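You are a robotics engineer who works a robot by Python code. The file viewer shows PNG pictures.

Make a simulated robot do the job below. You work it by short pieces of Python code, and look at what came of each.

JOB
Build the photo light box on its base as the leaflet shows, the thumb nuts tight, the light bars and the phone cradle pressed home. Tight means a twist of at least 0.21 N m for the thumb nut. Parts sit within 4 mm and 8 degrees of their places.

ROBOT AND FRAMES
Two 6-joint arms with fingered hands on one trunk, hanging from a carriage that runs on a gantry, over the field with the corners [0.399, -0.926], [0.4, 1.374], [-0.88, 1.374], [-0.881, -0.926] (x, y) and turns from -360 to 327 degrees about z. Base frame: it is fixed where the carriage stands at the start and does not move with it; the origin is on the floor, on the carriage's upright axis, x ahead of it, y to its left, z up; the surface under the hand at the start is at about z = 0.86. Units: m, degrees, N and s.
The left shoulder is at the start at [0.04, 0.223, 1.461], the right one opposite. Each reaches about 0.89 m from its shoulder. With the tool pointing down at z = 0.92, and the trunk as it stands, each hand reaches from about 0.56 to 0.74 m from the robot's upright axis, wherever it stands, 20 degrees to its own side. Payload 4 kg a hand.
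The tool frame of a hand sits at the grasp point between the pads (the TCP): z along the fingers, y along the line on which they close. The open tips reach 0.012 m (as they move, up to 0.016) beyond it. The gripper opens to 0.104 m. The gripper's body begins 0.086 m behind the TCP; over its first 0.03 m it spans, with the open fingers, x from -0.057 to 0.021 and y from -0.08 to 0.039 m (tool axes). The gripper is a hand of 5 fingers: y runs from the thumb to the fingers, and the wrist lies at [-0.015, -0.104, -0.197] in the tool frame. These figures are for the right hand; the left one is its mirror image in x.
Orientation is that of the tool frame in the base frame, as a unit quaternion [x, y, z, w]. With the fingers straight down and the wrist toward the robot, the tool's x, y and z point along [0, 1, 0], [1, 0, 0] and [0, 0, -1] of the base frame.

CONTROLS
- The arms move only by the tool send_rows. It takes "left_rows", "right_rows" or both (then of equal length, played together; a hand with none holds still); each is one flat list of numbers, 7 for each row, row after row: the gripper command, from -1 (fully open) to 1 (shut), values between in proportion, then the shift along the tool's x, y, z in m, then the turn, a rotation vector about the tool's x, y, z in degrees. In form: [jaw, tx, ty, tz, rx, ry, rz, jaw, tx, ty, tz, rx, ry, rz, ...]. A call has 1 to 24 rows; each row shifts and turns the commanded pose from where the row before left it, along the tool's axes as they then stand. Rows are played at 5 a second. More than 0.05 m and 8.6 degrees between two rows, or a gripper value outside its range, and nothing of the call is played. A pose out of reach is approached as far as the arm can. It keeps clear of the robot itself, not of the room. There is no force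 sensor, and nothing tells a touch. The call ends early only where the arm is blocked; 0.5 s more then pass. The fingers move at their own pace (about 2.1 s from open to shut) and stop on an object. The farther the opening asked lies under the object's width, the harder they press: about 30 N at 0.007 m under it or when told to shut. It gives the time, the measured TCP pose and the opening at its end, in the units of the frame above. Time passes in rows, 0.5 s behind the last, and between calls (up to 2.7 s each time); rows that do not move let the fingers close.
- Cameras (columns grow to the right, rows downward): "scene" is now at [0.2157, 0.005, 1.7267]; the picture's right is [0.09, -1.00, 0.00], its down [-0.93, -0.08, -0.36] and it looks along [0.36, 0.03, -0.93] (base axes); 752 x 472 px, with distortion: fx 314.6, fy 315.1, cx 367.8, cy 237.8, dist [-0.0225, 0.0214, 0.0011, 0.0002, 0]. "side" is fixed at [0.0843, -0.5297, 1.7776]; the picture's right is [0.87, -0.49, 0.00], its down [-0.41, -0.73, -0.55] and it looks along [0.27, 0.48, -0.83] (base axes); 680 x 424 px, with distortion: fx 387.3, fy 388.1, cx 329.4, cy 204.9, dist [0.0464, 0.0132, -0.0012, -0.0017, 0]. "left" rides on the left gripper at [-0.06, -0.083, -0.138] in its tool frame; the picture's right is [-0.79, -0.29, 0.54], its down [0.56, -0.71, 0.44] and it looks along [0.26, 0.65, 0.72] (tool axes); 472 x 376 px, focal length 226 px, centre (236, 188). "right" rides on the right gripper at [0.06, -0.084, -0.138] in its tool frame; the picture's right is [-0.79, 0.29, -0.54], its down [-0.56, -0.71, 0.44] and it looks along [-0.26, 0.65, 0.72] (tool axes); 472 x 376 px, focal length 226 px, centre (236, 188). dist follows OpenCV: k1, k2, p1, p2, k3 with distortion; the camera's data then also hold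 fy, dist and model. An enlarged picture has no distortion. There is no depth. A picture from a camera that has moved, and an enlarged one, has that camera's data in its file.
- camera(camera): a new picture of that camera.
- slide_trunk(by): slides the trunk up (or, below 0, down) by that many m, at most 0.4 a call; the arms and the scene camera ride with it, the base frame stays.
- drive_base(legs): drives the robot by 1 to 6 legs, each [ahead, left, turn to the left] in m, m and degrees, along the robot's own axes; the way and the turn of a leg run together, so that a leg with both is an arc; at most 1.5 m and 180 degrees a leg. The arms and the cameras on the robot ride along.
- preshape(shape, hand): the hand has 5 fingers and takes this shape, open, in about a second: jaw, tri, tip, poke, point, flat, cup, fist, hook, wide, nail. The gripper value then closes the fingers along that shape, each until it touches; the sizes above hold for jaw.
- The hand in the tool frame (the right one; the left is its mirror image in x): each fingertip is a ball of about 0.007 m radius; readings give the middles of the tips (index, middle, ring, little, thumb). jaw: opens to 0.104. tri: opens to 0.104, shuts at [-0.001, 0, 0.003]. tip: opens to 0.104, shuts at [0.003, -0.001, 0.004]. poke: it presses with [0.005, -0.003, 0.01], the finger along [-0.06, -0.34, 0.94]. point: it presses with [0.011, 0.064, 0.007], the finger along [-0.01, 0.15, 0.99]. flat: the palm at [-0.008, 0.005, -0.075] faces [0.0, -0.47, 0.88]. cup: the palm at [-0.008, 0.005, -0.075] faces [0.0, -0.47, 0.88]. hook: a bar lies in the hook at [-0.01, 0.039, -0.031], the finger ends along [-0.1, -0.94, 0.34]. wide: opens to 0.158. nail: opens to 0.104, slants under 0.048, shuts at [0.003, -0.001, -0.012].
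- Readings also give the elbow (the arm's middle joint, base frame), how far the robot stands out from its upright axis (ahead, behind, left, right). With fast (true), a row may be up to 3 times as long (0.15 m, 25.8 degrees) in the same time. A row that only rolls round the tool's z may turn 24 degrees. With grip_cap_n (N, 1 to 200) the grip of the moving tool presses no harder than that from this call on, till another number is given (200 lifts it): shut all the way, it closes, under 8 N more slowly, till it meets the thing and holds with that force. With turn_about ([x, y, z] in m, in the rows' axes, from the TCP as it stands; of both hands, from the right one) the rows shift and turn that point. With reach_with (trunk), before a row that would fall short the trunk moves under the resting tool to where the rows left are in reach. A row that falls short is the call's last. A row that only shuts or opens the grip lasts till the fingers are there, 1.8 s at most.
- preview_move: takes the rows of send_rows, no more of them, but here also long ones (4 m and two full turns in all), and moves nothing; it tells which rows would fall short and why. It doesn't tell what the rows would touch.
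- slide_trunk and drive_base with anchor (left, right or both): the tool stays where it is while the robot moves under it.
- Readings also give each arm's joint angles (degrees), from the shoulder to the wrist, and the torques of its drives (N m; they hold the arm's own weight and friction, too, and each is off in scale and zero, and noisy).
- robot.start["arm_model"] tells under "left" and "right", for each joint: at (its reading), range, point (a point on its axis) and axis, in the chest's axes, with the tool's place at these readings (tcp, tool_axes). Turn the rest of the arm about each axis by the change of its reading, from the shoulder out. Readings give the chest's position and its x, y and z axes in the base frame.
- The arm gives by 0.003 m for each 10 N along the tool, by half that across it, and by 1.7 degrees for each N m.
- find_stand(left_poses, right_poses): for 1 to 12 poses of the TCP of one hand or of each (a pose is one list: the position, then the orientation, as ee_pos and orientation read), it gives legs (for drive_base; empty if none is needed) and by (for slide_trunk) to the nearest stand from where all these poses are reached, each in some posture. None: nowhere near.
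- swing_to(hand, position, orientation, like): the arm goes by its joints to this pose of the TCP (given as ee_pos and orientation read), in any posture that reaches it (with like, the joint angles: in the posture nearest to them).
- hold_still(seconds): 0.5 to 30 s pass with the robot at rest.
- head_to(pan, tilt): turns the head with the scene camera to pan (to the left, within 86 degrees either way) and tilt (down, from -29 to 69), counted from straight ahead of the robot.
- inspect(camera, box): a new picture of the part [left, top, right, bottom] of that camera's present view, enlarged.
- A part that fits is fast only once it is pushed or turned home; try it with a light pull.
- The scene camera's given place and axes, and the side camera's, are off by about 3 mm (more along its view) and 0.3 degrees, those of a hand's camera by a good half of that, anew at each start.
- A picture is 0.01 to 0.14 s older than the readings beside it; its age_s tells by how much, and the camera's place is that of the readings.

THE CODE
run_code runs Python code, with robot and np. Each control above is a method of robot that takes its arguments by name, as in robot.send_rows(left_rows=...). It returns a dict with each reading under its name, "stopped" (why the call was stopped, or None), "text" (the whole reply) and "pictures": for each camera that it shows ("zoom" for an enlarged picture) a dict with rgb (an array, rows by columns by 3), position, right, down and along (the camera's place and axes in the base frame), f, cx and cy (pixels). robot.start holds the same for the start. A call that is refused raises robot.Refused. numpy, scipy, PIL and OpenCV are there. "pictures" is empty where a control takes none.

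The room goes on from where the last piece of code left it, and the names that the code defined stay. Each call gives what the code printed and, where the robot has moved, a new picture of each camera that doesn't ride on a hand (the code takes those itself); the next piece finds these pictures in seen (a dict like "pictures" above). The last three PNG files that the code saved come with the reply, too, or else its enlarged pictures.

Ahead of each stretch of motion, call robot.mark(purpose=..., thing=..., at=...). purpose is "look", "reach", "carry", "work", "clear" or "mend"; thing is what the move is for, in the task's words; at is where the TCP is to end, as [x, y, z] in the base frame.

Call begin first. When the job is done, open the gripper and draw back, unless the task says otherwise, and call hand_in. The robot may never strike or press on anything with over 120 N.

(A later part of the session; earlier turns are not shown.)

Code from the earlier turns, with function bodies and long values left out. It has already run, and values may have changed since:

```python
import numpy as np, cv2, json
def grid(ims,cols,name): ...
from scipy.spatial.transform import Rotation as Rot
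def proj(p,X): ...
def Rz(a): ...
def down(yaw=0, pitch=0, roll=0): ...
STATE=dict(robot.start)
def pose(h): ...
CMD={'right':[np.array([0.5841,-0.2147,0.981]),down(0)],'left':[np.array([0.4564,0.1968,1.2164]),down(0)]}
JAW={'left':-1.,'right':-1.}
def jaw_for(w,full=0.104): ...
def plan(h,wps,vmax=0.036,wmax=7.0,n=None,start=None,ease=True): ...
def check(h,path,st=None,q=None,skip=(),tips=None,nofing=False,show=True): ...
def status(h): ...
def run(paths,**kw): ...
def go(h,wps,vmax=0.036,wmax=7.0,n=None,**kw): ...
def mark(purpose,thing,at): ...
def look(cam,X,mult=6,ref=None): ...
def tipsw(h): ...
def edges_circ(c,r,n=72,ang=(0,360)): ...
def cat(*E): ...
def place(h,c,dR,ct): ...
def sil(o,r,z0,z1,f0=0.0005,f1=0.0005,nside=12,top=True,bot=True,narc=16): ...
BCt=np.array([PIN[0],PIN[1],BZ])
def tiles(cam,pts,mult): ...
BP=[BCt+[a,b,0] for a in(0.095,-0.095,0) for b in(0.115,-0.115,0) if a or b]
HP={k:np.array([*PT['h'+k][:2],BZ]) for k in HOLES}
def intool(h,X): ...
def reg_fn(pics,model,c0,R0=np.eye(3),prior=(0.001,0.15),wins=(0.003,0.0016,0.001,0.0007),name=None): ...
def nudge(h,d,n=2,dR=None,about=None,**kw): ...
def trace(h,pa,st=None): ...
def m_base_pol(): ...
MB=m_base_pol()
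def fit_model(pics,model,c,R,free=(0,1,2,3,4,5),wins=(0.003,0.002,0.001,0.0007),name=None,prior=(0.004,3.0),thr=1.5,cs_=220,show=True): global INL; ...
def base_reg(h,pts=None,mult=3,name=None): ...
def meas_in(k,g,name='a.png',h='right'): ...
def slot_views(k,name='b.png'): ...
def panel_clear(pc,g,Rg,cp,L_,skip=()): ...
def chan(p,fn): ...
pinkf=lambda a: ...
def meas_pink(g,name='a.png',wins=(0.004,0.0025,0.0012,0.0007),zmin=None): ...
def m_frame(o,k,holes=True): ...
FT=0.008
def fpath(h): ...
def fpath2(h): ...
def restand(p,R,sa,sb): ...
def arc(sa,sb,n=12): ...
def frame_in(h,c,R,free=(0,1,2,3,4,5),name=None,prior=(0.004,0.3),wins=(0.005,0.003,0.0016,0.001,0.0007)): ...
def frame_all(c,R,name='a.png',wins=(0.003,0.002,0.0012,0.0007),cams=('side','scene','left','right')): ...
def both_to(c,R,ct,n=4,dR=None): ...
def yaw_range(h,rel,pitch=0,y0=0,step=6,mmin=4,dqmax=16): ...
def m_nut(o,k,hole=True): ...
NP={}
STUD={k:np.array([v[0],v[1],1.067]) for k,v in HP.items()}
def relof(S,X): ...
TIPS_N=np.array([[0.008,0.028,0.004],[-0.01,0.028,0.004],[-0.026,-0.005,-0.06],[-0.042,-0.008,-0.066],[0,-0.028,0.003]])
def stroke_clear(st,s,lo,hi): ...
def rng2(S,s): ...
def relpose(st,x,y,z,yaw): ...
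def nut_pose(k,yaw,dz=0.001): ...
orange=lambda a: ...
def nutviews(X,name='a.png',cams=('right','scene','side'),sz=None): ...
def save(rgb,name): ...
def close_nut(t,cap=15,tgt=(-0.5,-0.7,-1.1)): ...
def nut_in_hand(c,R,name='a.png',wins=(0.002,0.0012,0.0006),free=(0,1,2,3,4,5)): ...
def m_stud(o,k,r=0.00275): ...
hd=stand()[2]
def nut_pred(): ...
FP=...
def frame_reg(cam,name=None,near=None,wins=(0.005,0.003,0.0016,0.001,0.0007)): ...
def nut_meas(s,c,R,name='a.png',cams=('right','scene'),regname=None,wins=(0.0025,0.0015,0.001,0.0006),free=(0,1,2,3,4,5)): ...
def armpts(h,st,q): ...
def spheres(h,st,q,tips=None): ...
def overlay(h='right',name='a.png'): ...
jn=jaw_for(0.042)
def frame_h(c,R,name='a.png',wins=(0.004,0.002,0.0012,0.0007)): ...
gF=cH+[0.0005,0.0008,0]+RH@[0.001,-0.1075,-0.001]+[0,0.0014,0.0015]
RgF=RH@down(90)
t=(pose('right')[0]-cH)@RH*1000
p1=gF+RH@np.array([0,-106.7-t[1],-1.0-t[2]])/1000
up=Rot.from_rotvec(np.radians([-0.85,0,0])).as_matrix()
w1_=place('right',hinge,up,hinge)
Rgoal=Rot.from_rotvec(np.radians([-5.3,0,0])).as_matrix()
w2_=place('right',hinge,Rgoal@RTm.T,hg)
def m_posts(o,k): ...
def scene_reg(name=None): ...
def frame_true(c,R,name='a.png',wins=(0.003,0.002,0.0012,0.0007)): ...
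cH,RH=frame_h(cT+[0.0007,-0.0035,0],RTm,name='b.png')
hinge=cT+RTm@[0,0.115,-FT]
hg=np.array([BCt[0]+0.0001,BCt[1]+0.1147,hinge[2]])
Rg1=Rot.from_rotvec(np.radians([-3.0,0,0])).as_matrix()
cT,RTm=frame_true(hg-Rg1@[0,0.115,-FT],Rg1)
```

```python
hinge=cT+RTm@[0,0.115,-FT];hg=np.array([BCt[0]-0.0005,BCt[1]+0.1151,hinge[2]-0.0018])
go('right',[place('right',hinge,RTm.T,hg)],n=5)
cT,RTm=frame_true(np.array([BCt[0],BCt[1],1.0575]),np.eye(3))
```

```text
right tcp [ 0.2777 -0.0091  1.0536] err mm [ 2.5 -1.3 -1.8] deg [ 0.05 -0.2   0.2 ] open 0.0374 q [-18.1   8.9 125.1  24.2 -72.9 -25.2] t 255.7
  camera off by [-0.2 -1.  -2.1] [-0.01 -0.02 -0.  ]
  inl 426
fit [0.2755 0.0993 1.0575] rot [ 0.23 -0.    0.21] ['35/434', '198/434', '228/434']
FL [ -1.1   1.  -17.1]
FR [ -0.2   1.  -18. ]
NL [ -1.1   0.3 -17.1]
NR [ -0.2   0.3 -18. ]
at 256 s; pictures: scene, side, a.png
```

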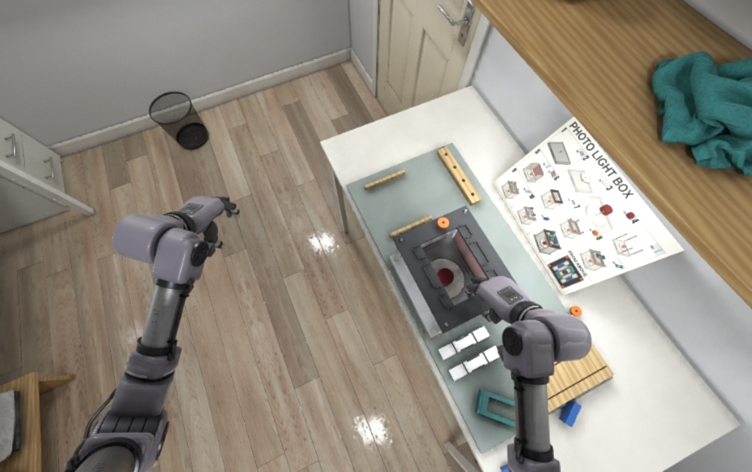

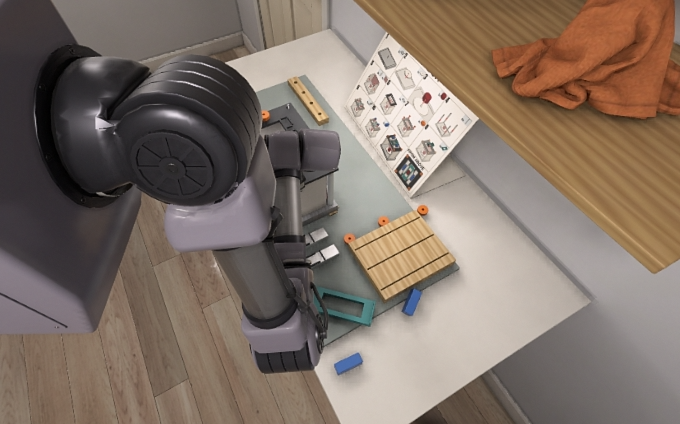

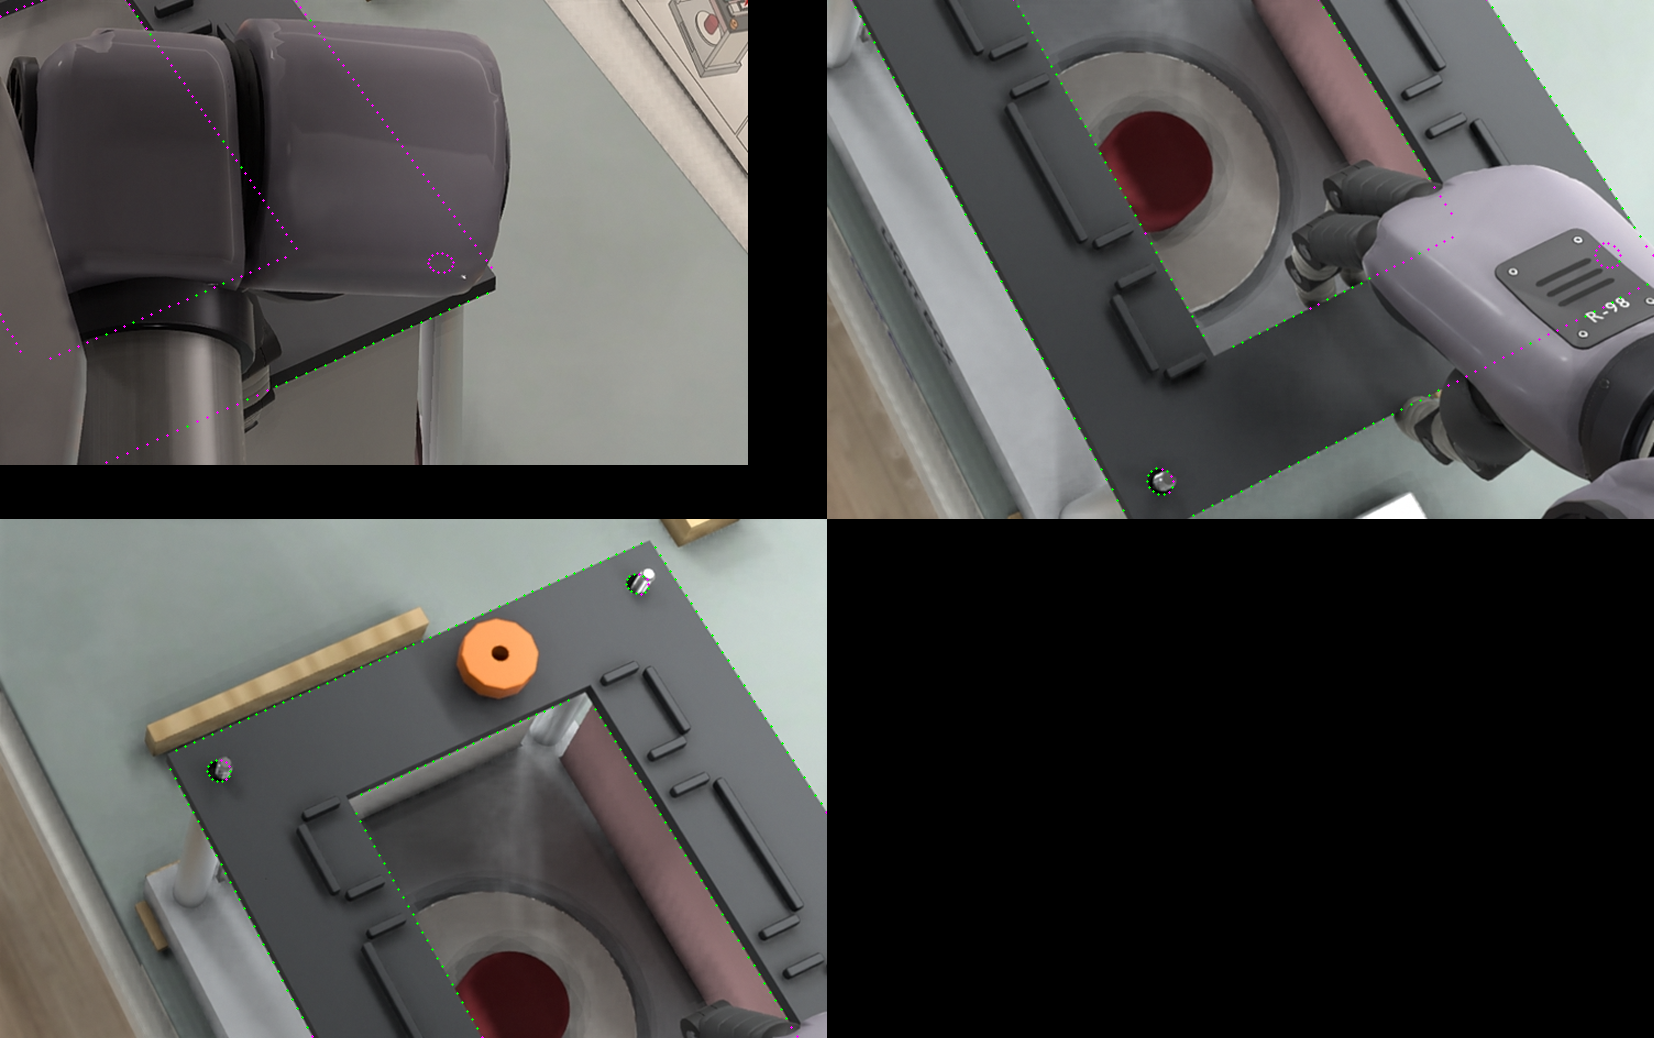

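```python
cFr,RFr=np.array([0.2755,0.0993,1.0572]),Rz(0.2)
f=scene_reg()
def find_nut(pics,c,name='a.png',free=(0,1,5)):
    best=None
    for a in(0,7.5,15,22.5):
        c_,R_=fit_model(pics,m_nut,c,Rz(a),free=free,wins=(0.004,0.002,0.001,0.0006),prior=(0.004,10),show=False)
        if best is None or INL>best[0]:best=(INL,c_,R_)
    return fit_model(pics,m_nut,*best[1:],free=free,wins=(0.0006,),name=name)
NP['B']=find_nut([f(look('scene',[0.3,0.207,1.07],6))],cFr+[0.0245,0.107,0.0142])
a=np.degrees(np.arctan2(NP['B'][1][1,0],NP['B'][1][0,0]));yB=a+15+30*round((145-a-15)/30);print(a,yB)
g,Rg=nut_pose('B',yB,dz=-0.001)
p0,R0_=CMD['right'][0].copy(),CMD['right'][1].copy()
ra=[(p0,R0_,jaw_for(0.048)),(p0,R0_,jaw_for(0.062))]
rb=plan('right',[(p0+[0,0,0.035],R0_,jaw_for(0.062)),(np.array([0.288,0.11,1.102]),down(120),jaw_for(0.05)),(g+[0,-0.002,0.026],Rg,jn),(g,Rg,jn)],start=ra[-1],vmax=0.03)
check('right',ra+rb,tips=TIPS_N,nofing=True);check('right',rb[3:-3],tips=TIPS_N*[1,1.2,1])
```

```text
camera off by [-0.2 -1.  -2.3] [-0.   -0.02  0.  ]
  inl 417
fit [0.2986 0.2075 1.0714] rot [ 0.    0.   11.16] ['73/74']
11.161456419396536 146.16145641939653
right 18 rows; joint margin (13.6, 4, array([-17.,   9., 130.,  24., -79., -22.])) clear (0.061, 'top', 'knuck', 0) max step 8.8 end [ 32.  -1.  71.  36. -98. -79.]
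right 10 rows; joint margin (13.6, 0, array([-16.,  11., 130.,  27., -81., -24.])) clear (0.024, 'top', 'f1', 0) max step 8.8 end [  32.   -1.   75.   37. -101.  -76.]
at 256 s; pictures: a.png
```

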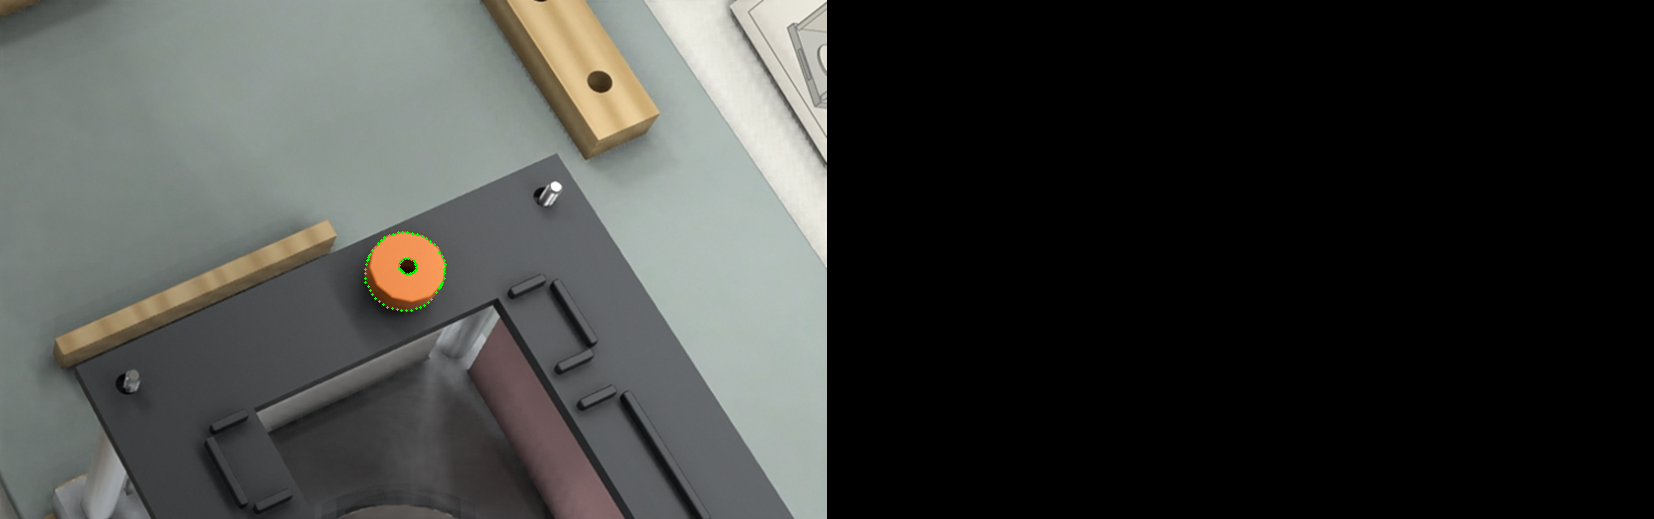

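```python
mark('clear','top frame',p0+[0,0,0.035])
run({'right':ra+rb[:3]})
mark('reach','thumb nut',g)
run({'right':rb[3:]})
cN,RN=fit_model([look('right',NP['B'][0],4)],m_nut,NP['B'][0],NP['B'][1],free=(0,1,5),wins=(0.004,0.0025,0.0015,0.0008),prior=(0.004,5),name='a.png');print(intool('right',cN)*1000,intool('right',NP['B'][0])*1000)
cFr,RFr=frame_true(cFr,RFr,name='b.png')
```

```text
right tcp [ 0.2768 -0.0106  1.0858] err mm [ 1.6 -2.8 -2.3] deg [-0.06 -0.2   0.2 ] open 0.0616 q [-17.6  10.  130.4  24.3 -78.1 -22. ] t 258.2
right tcp [0.2987 0.2025 1.0701] err mm [ 1.  -4.9 -0.3] deg [ 0.16 -0.3   0.15] open 0.0414 q [ 31.6  -1.1  71.5  36.2 -97.8 -78.9] t 261.2
fit [0.3004 0.2034 1.0714] rot [0.   0.   6.86] ['64/74']
[-1.7247 -0.9394 -1.2882] [-4.0705  2.8328 -1.2865]
  camera off by [ 0.2 -2.  -3.5] [-0.    0.01  0.01]
  inl 455
fit [0.2751 0.1006 1.0583] rot [1.3  0.42 0.38] ['106/434', '157/434', '136/434']
FL [ -1.9   2.7 -14.8]
FR [ -0.3   2.8 -20. ]
NL [ -1.8   1.5 -13.4]
NR [ -0.3   1.5 -18.7]
at 261 s; pictures: scene, side, a.png, b.png
```

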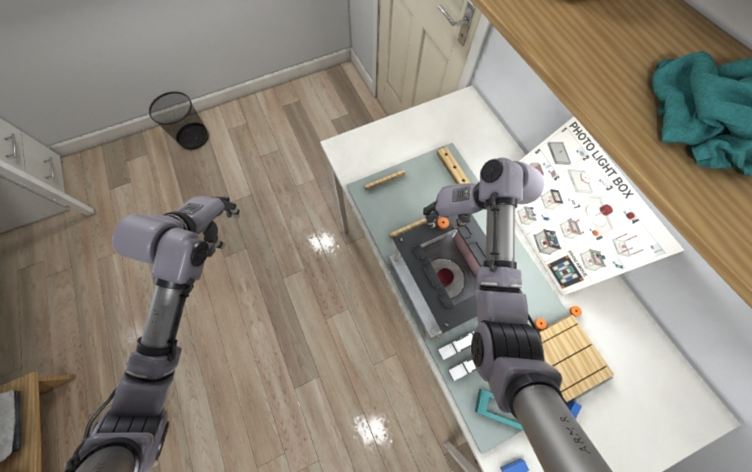

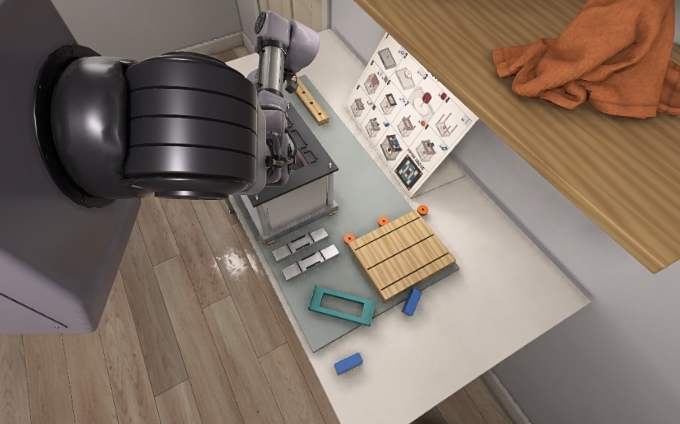

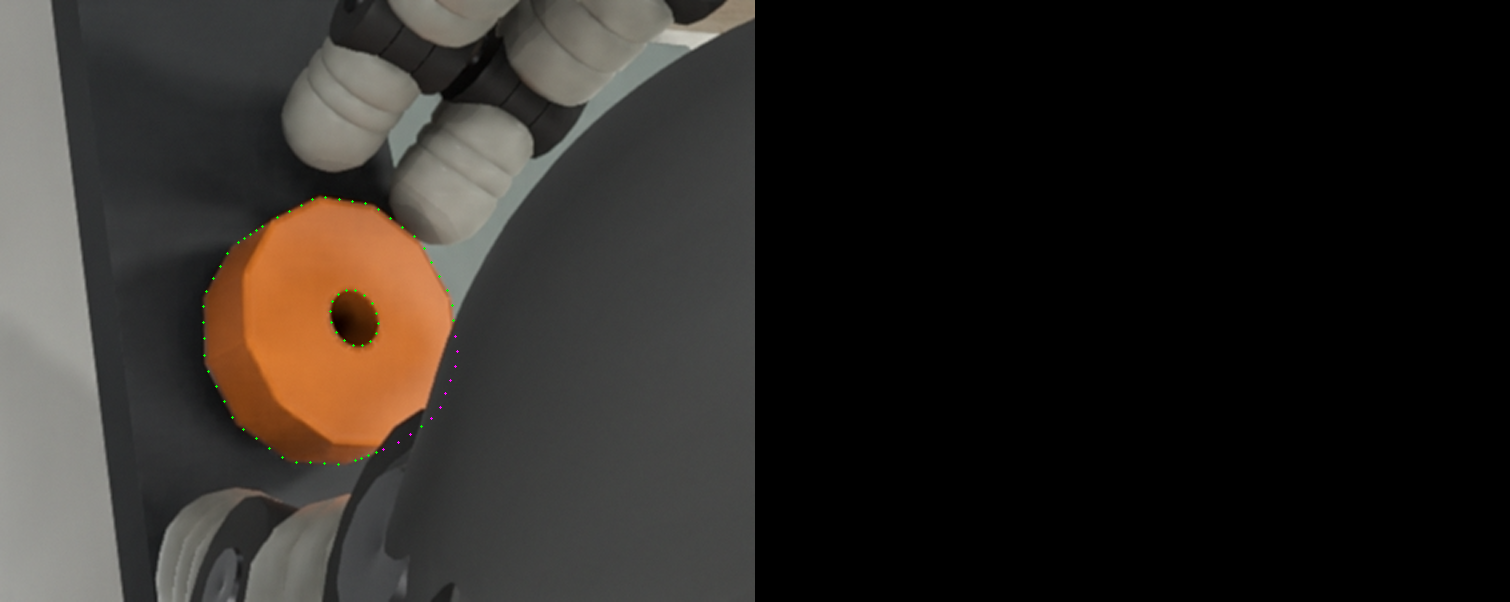

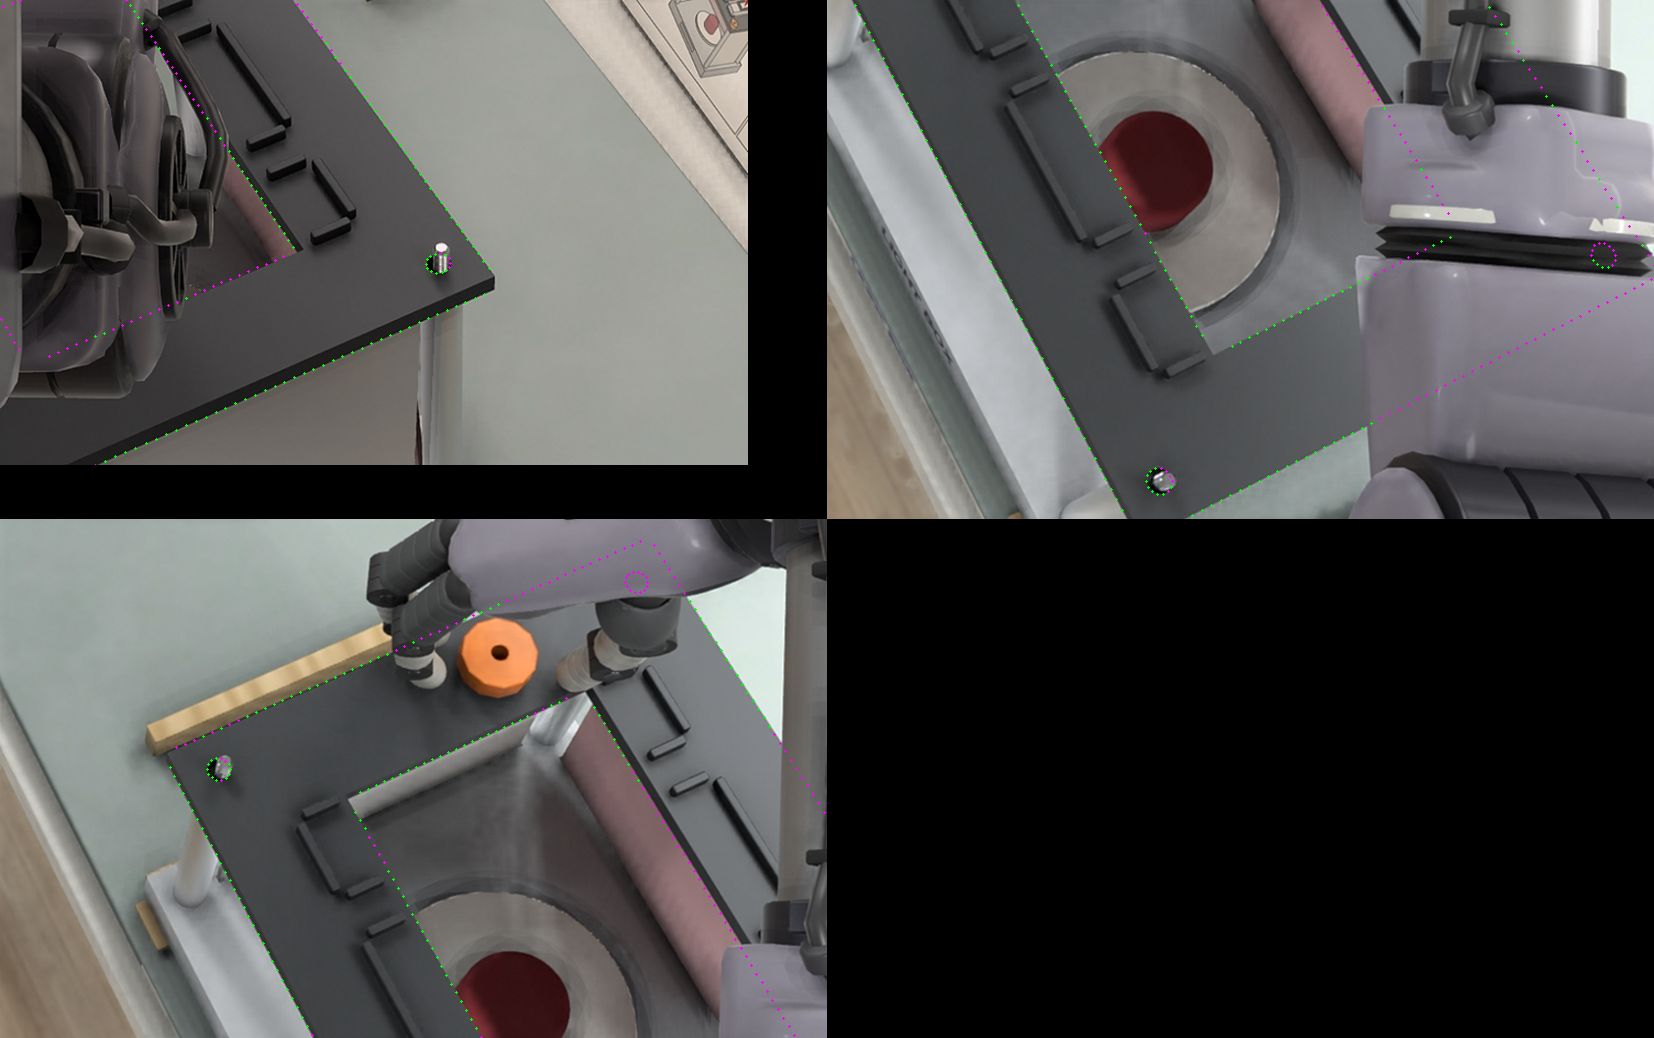

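```python
close_nut(intool('right',cN)*1000,tgt=(0.2,-0.9,-1.0))
cN,RN=nut_in_hand(cN,RN,name=None);tN=intool('right',cN);RtN=pose('right')[1].T@RN
cFr,RFr=np.array([0.2754,0.0995,1.0572]),Rz(0.25)
g0=CMD['right'][0].copy();Y0=hd+92
end=STUD['FL']+[0,0,0.014+0.017]-down(Y0)@tN
pa=plan('right',[(g0+[0,0,0.018],CMD['right'][1]),(np.array([0.335,0.211,end[2]]),down(149)),(end,down(Y0))],vmax=0.025)
check('right',pa[2:],tips=TIPS_N*[1,0.7,1])
mark('carry','thumb nut',STUD['FL']+[0,0,0.012])
run({'right':pa})
cN,RN=nut_in_hand(*nut_pred(),name=None);tN=intool('right',cN);RtN=pose('right')[1].T@RN
nutviews(STUD['FL']+[0,0,0.008],'b.png',cams=('right','scene'))
```

```text
right tcp [0.3004 0.2073 1.071 ] err mm [ 1.6 -1.7  0.3] deg [ 0.16 -0.3   0.15] open 0.0223 q [ 32.   -1.1  70.9  36.2 -97.6 -79. ] t 263.0
[[0.0075, 0.0192, 0.0038], [-0.0104, 0.0192, 0.0034], [-0.0257, -0.0064, -0.058], [-0.0419, -0.0102, -0.0637], [0.0001, -0.0175, 0.0031]]
fit [0.2989 0.2044 1.072 ] rot [-0.16  0.26  6.79] ['55/74']
in tool [ 3.25 -0.43 -1.06] axis in tool (deg) [0.6 0.3]
right 6 rows; joint margin (14.2, 1, array([  36.,    1.,   69.,   38., -101.,  -79.])) clear (0.012, 'shelf', 'block', 5) max step 6.2 end [ 47.   5.  50.  41. -98. -90.]
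right tcp [0.3747 0.2151 1.0956] err mm [ 2.6 -1.4 -1.3] deg [0.1  0.06 0.1 ] open 0.0222 q [ 46.3   5.1  50.4  41.  -98.5 -90.4] t 265.2
fit [0.3746 0.2135 1.0972] rot [-0.3   1.33 13.66] ['57/74']
in tool [ 1.43 -0.65 -1.58] axis in tool (deg) [1.1 0.8]
at 265 s; pictures: scene, side, b.png
```

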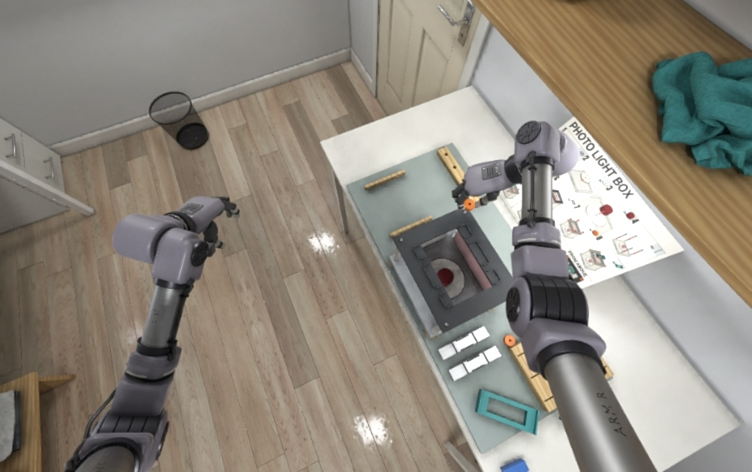

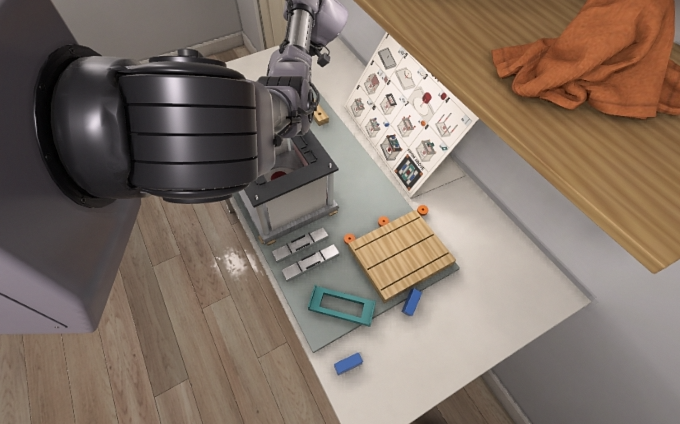

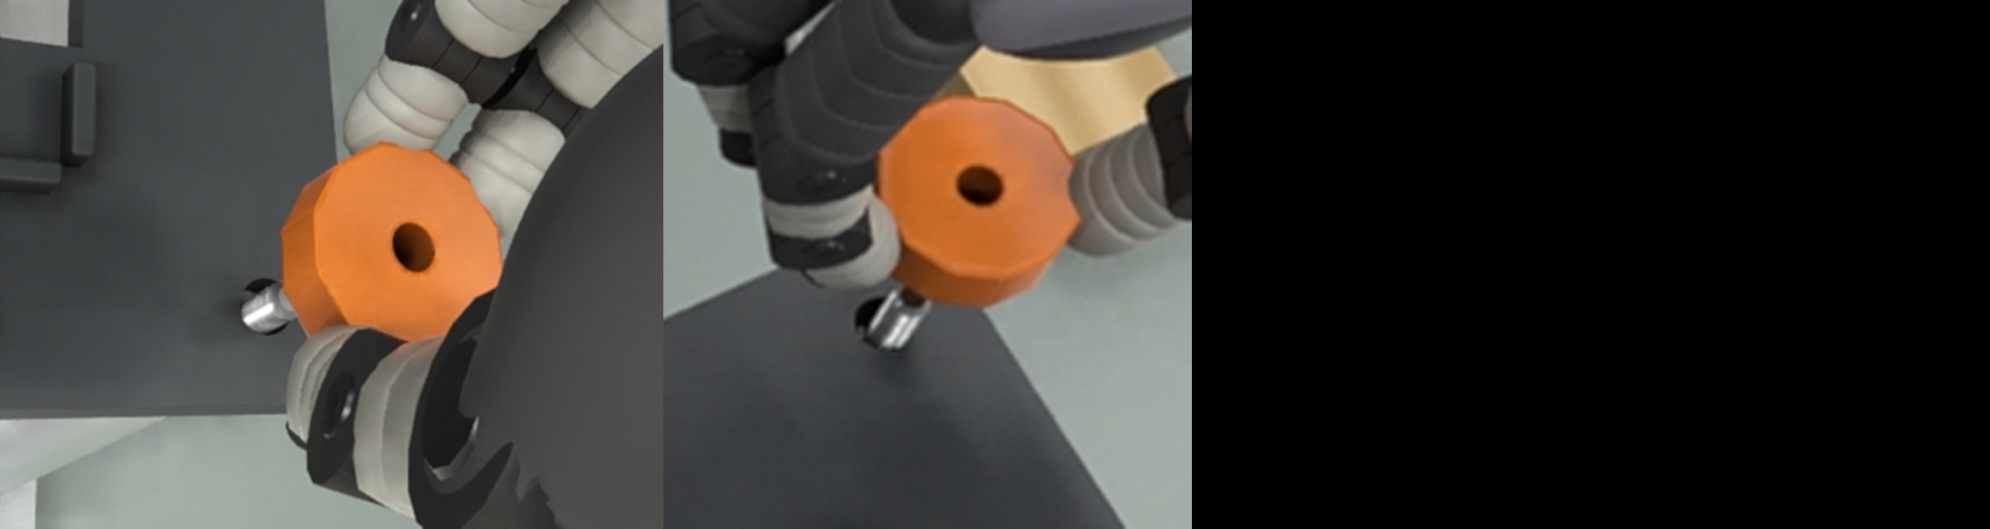

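```python
def frame_reg(cam,name=None,near=None,wins=(0.004,0.0025,0.0016,0.001,0.0007)):
    pts=FP if near is None else [near]+FP
    T=tiles(cam,pts,2.5 if cam in('left','right') else 6)
    f=reg_fn(T,lambda o,k:m_frame(o,k,False),cFr,RFr,name=name,wins=wins,prior=(0.0015,0.12 if cam=='right' else 0.03));print('  inliers',INL);return f
def m_stud(o,k,r=0.003):
    Pm,Tm=sil(o,r,-0.010,-0.002,0.0001,0.0001,nside=12,bot=False,top=False);D=Pm*[1,1,0]/r
    return Pm,Tm,D
def stud_meas(s,fs,name='b.png',cams=('right','scene')):
    pics=[fs[cam](look(cam,STUD[s]-[0,0,0.005],6)) for cam in cams]
    c,_=fit_model(pics,m_stud,STUD[s],np.eye(3),free=(0,1),wins=(0.002,0.0012,0.0007),prior=(0.002,1),show=False);ims=[]
    for p in pics:
        z=7 if p['rgb'].shape[1]>500 else 2.2;im=cv2.resize(p['rgb'],None,fx=z,fy=z,interpolation=cv2.INTER_CUBIC)
        for u,v in proj(p,c+np.vstack([m_stud(p['position']-c,0)[0],edges_circ([0,0,0],0.0022,16)[0]]))*z:cv2.circle(im,(int(u),int(v)),1,(255,0,0),-1)
        hp=cFr+RFr@np.r_[np.array(HP[s])[:2]-BCt[:2],0]
        for u,v in proj(p,edges_circ(hp,0.0045,24)[0])*z:cv2.circle(im,(int(u),int(v)),1,(0,255,0),-1)
        u,v=(proj(p,c-[0,0,0.005])[0]*z).astype(int);ims.append(im[max(v-250,0):v+250,max(u-250,0):u+250])
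    if name:grid(ims,2,name)
    print('stud',s,((c[:2]-HP[s][:2])*1000).round(2),INL);return c
fs={cam:frame_reg(cam) for cam in('right','scene')}
STUD['FL']=stud_meas('FL',fs)
def nut_meas(s,c,R,name='a.png',cams=('right','scene'),fs=None,wins=(0.0035,0.002,0.001,0.0006),free=(0,1,2,3,4,5)):
    pics=[]
    for cam in cams:
        f=(lambda p:p) if cam=='side' else (fs[cam] if fs else frame_reg(cam));pics.append(f(look(cam,c-[0,0,0.003],4 if cam=='right' else 6)))
    c,R=fit_model(pics,m_nut,c,R,free=free,wins=wins,prior=(0.003,3),show=False)
    ims=[]
    for p in pics:
        z=4.5 if p['rgb'].shape[1]>500 else 1.7;im=cv2.resize(p['rgb'],None,fx=z,fy=z,interpolation=cv2.INTER_CUBIC)
        for u,v in proj(p,c+m_nut(R.T@(p['position']-c),0)[0]@R.T)*z:cv2.circle(im,(int(u),int(v)),1,(0,0,255),-1)
        for u,v in proj(p,STUD[s]+m_stud(p['position']-STUD[s],0)[0])*z:cv2.circle(im,(int(u),int(v)),1,(0,255,0),-1)
        u,v=(proj(p,c-[0,0,0.006])[0]*z).astype(int);ims.append(im[max(v-300,0):v+300,max(u-300,0):u+300])
    if name:grid(ims,2,name)
    b=c-R[:,2]*0.014
    print('nut',s,'bottom-stud top mm',((b-STUD[s])*1000).round(2),'tilt',np.degrees(R[:2,2]).round(1),'angle',round(np.degrees(np.arctan2(R[1,0],R[0,0])),1),'inl',INL);return c,R
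cN,RN=nut_meas('FL',cN,RN,fs=fs)
```

```text
camera off by [ 2.6 -3.1  0.2] [ 0.2  -0.12  0.03]
  inliers 419
  camera off by [-0.2 -1.2 -1.7] [-0.03 -0.05  0.08]
  inliers 659
stud FL [0.12 0.68] 48
nut FL bottom-stud top mm [ 1.7   1.29 18.51] tilt [-0.7  0.3] angle 13.3 inl 112
at 265 s; pictures: b.png, a.png
```

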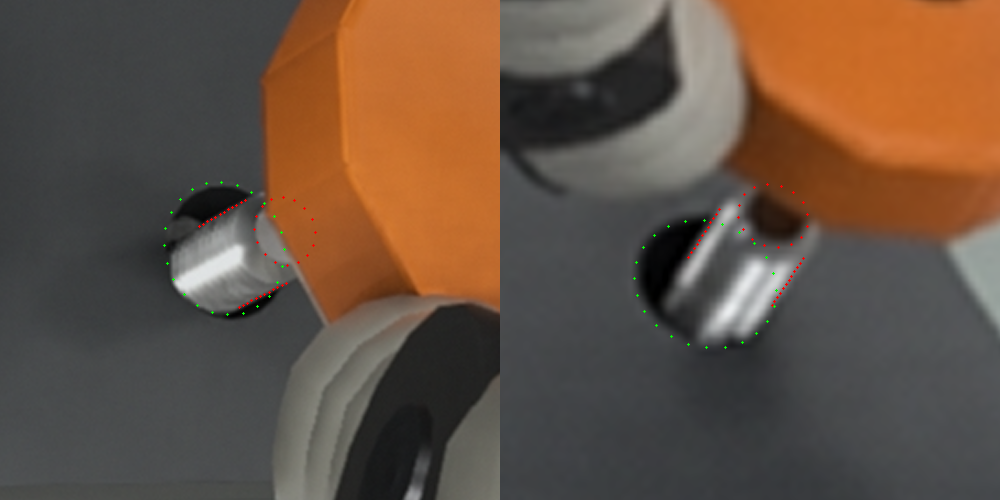

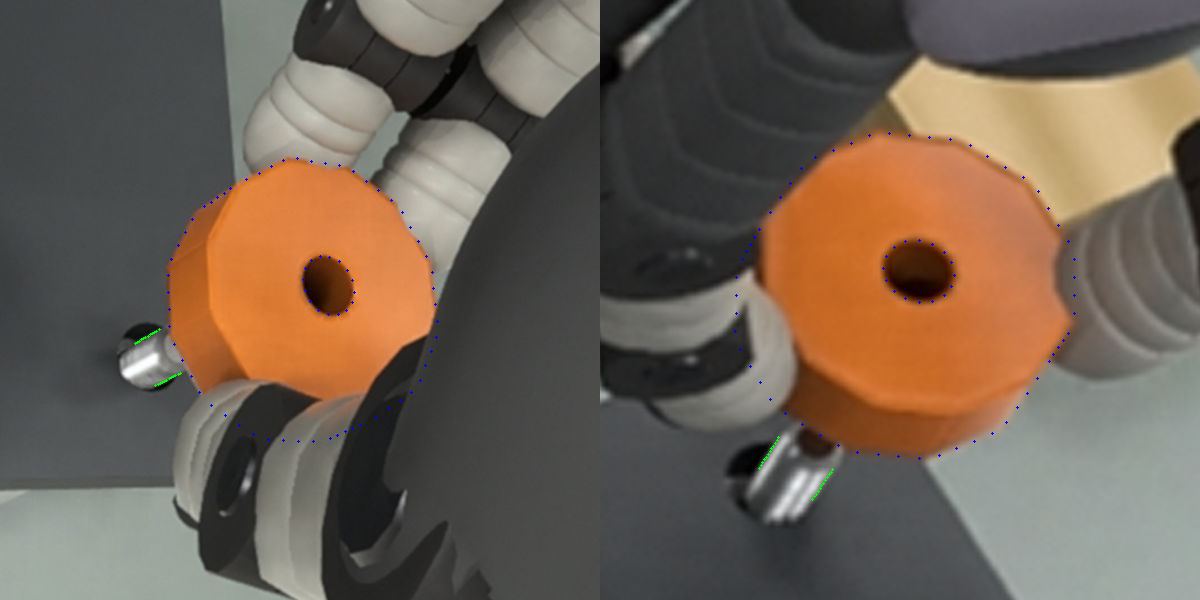

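```python
def nut_to(s,c,R,gap,n=4,lev=True,**kw):
    b=c-R[:,2]*0.014;ax=np.cross(R[:,2],[0,0,1.]);dR=Rot.from_rotvec(ax*(0.7 if lev else 0)).as_matrix()
    tg=STUD[s]+[0,0,gap/1000];go('right',[place('right',b,dR,tg)],n=n,**kw);return tg+dR@(c-b),dR@R
cN,RN=nut_to('FL',cN,RN,2.0,lev=False)
cN,RN=nut_meas('FL',cN,RN)
```

```text
right tcp [0.3725 0.2132 1.0806] err mm [ 2.1 -2.   0.2] deg [0.1  0.06 0.1 ] open 0.0222 q [ 46.1   4.9  47.6  40.6 -96.3 -92.2] t 266.3
  camera off by [ 3.5 -1.3 -0.6] [ 0.24 -0.15  0.08]
  inliers 388
  camera off by [-0.1 -1.1 -1.7] [-0.02 -0.03  0.07]
  inliers 681
nut FL bottom-stud top mm [-1.28 -0.17  2.45] tilt [0.4 0.2] angle 13.3 inl 111
at 266 s; pictures: scene, side, a.png
```

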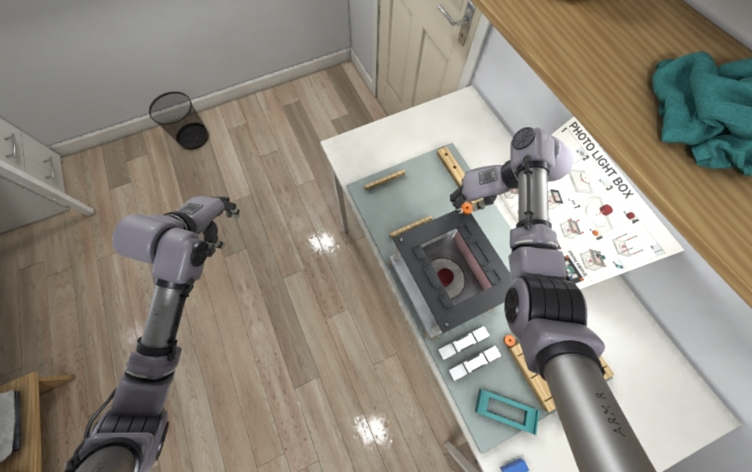

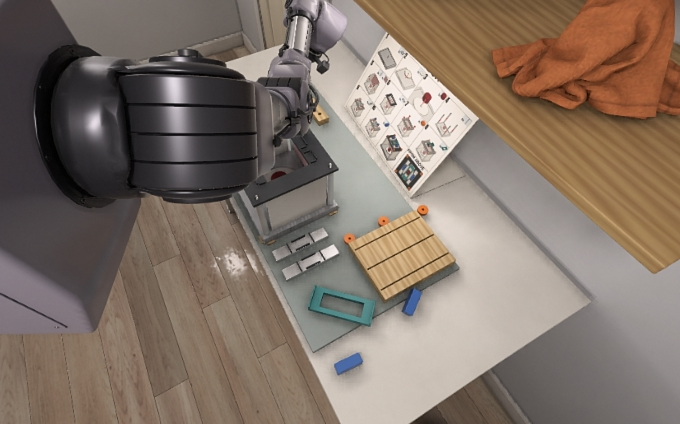

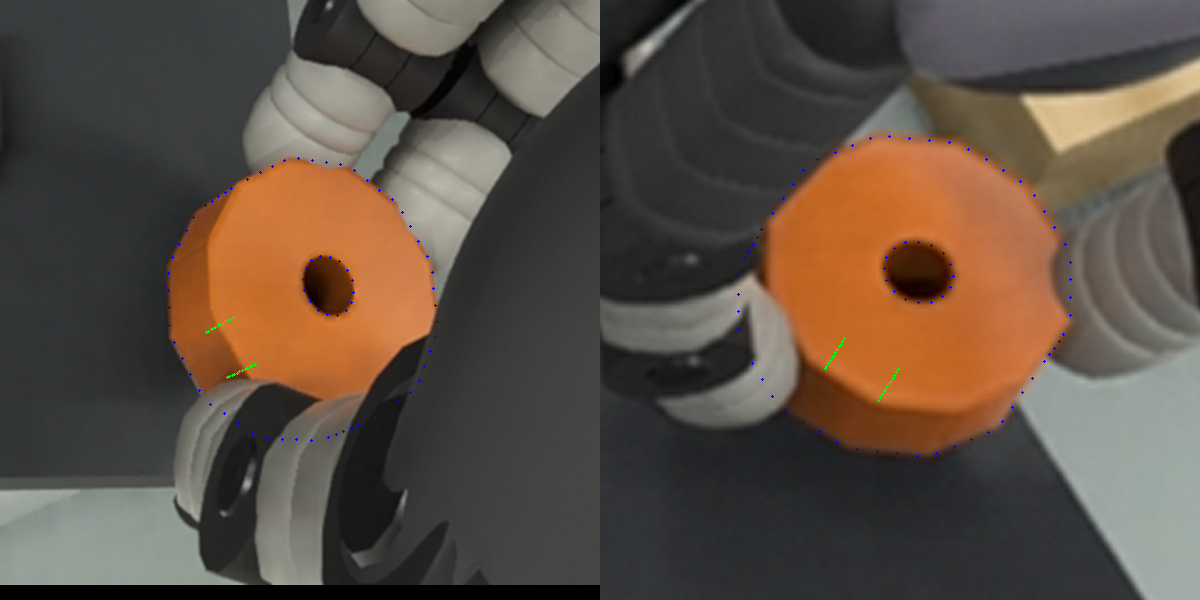

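```python
status('right')
print(cN,RN,STUD,HP)
```

```text
right tcp [0.3725 0.2132 1.0806] err mm [ 2.1 -2.   0.2] deg [0.1  0.06 0.1 ] open 0.0222 q [ 46.1   4.9  47.6  40.6 -96.3 -92.2] t 266.3
[0.3699 0.2139 1.0834] [[ 0.9734 -0.2292  0.0063]
 [ 0.2292  0.9734  0.0039]
 [-0.007  -0.0024  1.    ]] {'FL': array([0.3711, 0.2141, 1.067 ]), 'FR': array([ 0.371 , -0.0163,  1.067 ]), 'NL': array([0.1814, 0.2136, 1.067 ]), 'NR': array([ 0.1812, -0.0161,  1.067 ])} {'FL': array([0.371 , 0.2134, 0.899 ]), 'FR': array([ 0.371 , -0.0163,  0.899 ]), 'NL': array([0.1814, 0.2136, 0.899 ]), 'NR': array([ 0.1812, -0.0161,  0.899 ])}
at 266 s; pictures: none, as the robot has not moved
```

```python
print(STATE['text'][:2500])
print(CMD['right'],JAW)
nutviews(cN)
```

```text
clock: 266.3
left_ee_pos: [-0.1946, 0.3904, 1.1242]
left_orientation: [0.302, 0.953, 0.001, 0.002]
left_opening: 0.0617
left_shape: tri
left_fingertips: [[-0.0089, 0.0381, 0.0042], [0.0103, 0.0378, 0.0035], [0.0267, -0.0075, -0.0564], [0.042, -0.0095, -0.0611], [0.0006, -0.0386, 0.0034]]
left_joint angles: [-1.2, 25.7, 0.0, 115.4, 24.1, -74.7, 6.1]
left_joint torques: [7.71, 7.03, 0.69, 6.71, -0.69, 0.55, 0.17]
left_elbow: [-0.4073, 0.0433, 1.2311]
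right_ee_pos: [0.3725, 0.2132, 1.0806]
right_orientation: [-0.517, 0.856, 0.001, 0.0]
right_opening: 0.0222
right_shape: tri
right_fingertips: [[0.0075, 0.0192, 0.0038], [-0.0096, 0.0174, 0.0038], [-0.0266, -0.0054, -0.0664], [-0.0427, -0.0076, -0.0714], [0.0001, -0.0175, 0.0031]]
right_joint angles: [46.1, 4.9, 0.0, 47.6, 40.6, -96.3, -92.2]
right_joint torques: [19.1, 0.69, -0.04, 7.29, -0.04, -0.08, -0.02]
right_elbow: [0.2553, -0.0554, 1.3261]
right joints allow a turn about the tool's z of: [110.0, -10.0]
trunk travel left (down, up): [-0.794, 0.006]
robot x, y, heading: [-0.1121, -0.1992, 60.0]
stands out: [0.66, 0.094, 0.441, 0.371]
chest position: [-0.115, -0.1987, 1.5406]
chest axes: [[0.4976, 0.8674, 0.0], [-0.8674, 0.4976, 0.0], [0.0, 0.0, 1.0]]
head pan, tilt: [5.2, 68.8]
[array([0.3704, 0.2152, 1.0804]), array([[-0.467 , -0.8842,  0.    ],
       [-0.8842,  0.467 ,  0.    ],
       [-0.    ,  0.    , -1.    ]])] {'left': -0.1923076923076923, 'right': 1.0}
at 266 s; pictures: a.png
```

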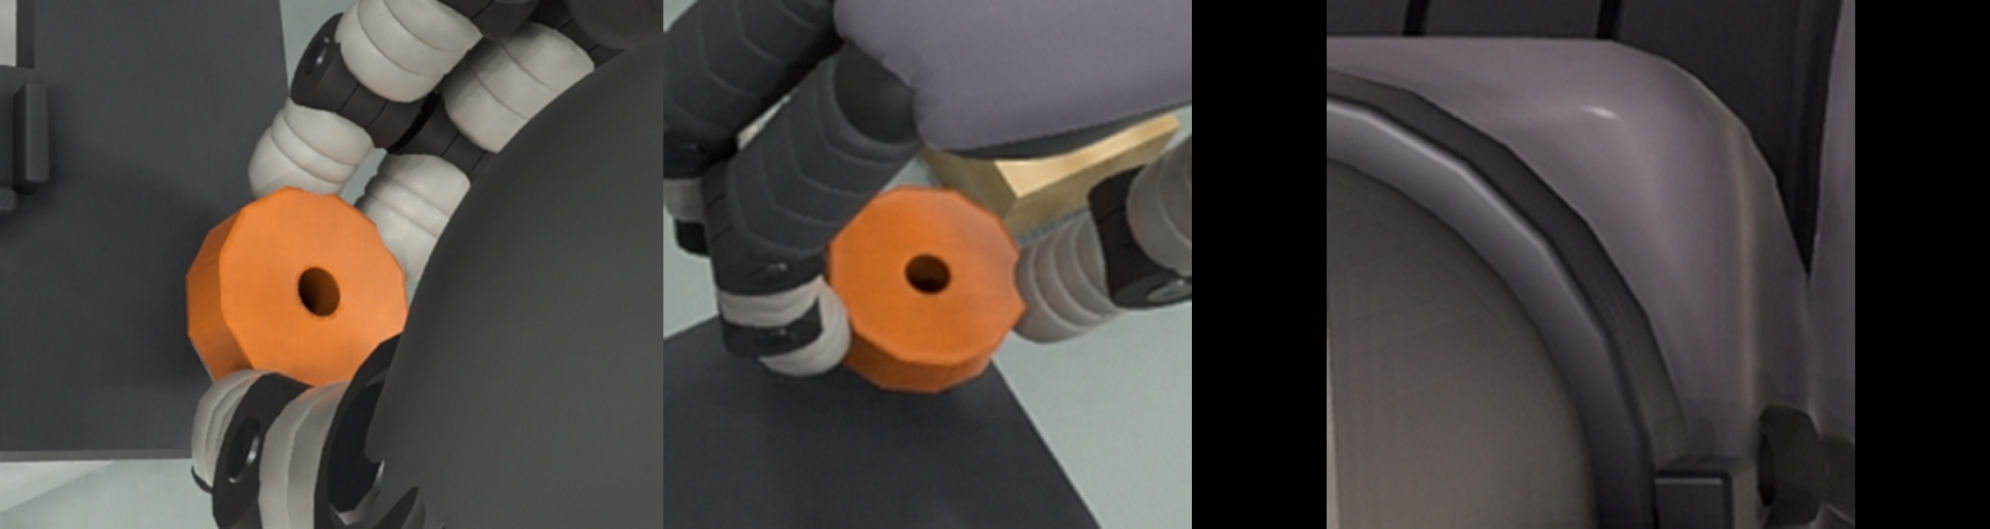

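```python
mark('carry','thumb nut',CMD['right'][0]+[0.0013,0,-0.004])
cN,RN=nut_to('FL',cN,RN,0.6,n=3)
fs={cam:frame_reg(cam) for cam in('right','scene')}
cN,RN=nut_meas('FL',cN,RN,fs=fs)
```

```text
right tcp [0.3734 0.2137 1.0784] err mm [ 1.8 -1.6 -0.2] deg [ 0.26 -0.44  0.1 ] open 0.0222 q [ 45.9   4.9  47.8  40.1 -95.7 -92.6] t 267.3
  camera off by [ 1.9 -1.5  0. ] [ 0.16 -0.16  0.1 ]
  inliers 379
  camera off by [-0.2 -1.  -1.7] [-0.02 -0.04  0.08]
  inliers 652
nut FL bottom-stud top mm [ 0.84  0.05 -0.6 ] tilt [-0.3  0.3] angle 13.2 inl 110
at 267 s; pictures: scene, side, a.png
```

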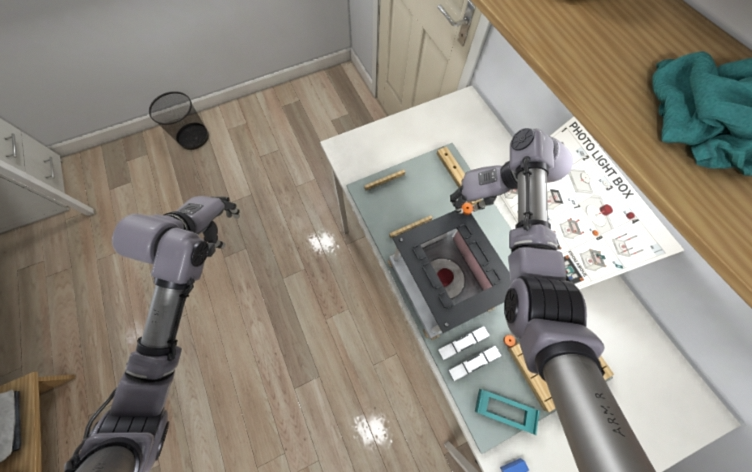

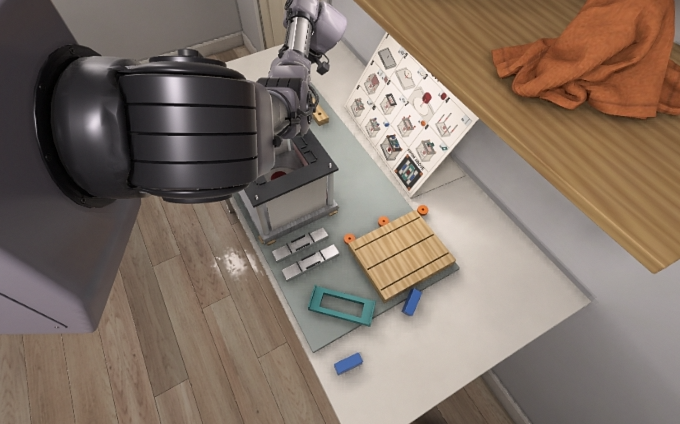

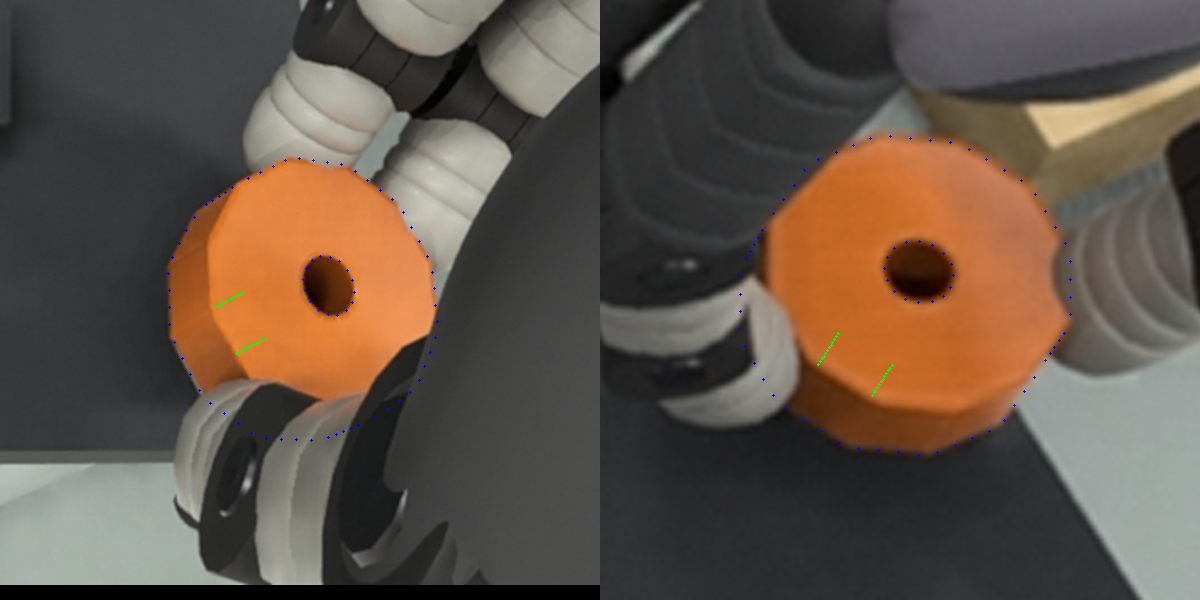

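```python
nudge('right',[-0.4,0,-2.5],n=3)
print(STATE['right_joint torques'],STATE['right_fingertips'])
fs={cam:frame_reg(cam) for cam in('right','scene')}
cN,RN=nut_meas('FL',cN-[0.0004,0,0.002],RN,fs=fs)
```

```text
right tcp [0.3725 0.213  1.0753] err mm [ 1.3 -2.3 -0.8] deg [ 0.26 -0.44  0.1 ] open 0.0222 q [ 46.    4.8  47.   40.  -95.2 -92.9] t 267.9
[19.14, 1.72, -0.59, 7.31, 0.12, -0.01, 0.0] [[0.0075, 0.0192, 0.0038], [-0.0096, 0.0174, 0.0038], [-0.0266, -0.0054, -0.0664], [-0.0427, -0.0076, -0.0714], [0.0001, -0.0175, 0.0031]]
  camera off by [ 2.5 -0.2 -0.8] [ 0.21 -0.13  0.06]
  inliers 380
  camera off by [-0.2 -1.  -1.8] [-0.02 -0.03  0.06]
  inliers 660
nut FL bottom-stud top mm [-0.05  0.57 -2.27] tilt [-0.6 -0.1] angle 13.2 inl 114
at 268 s; pictures: scene, side, a.png
```

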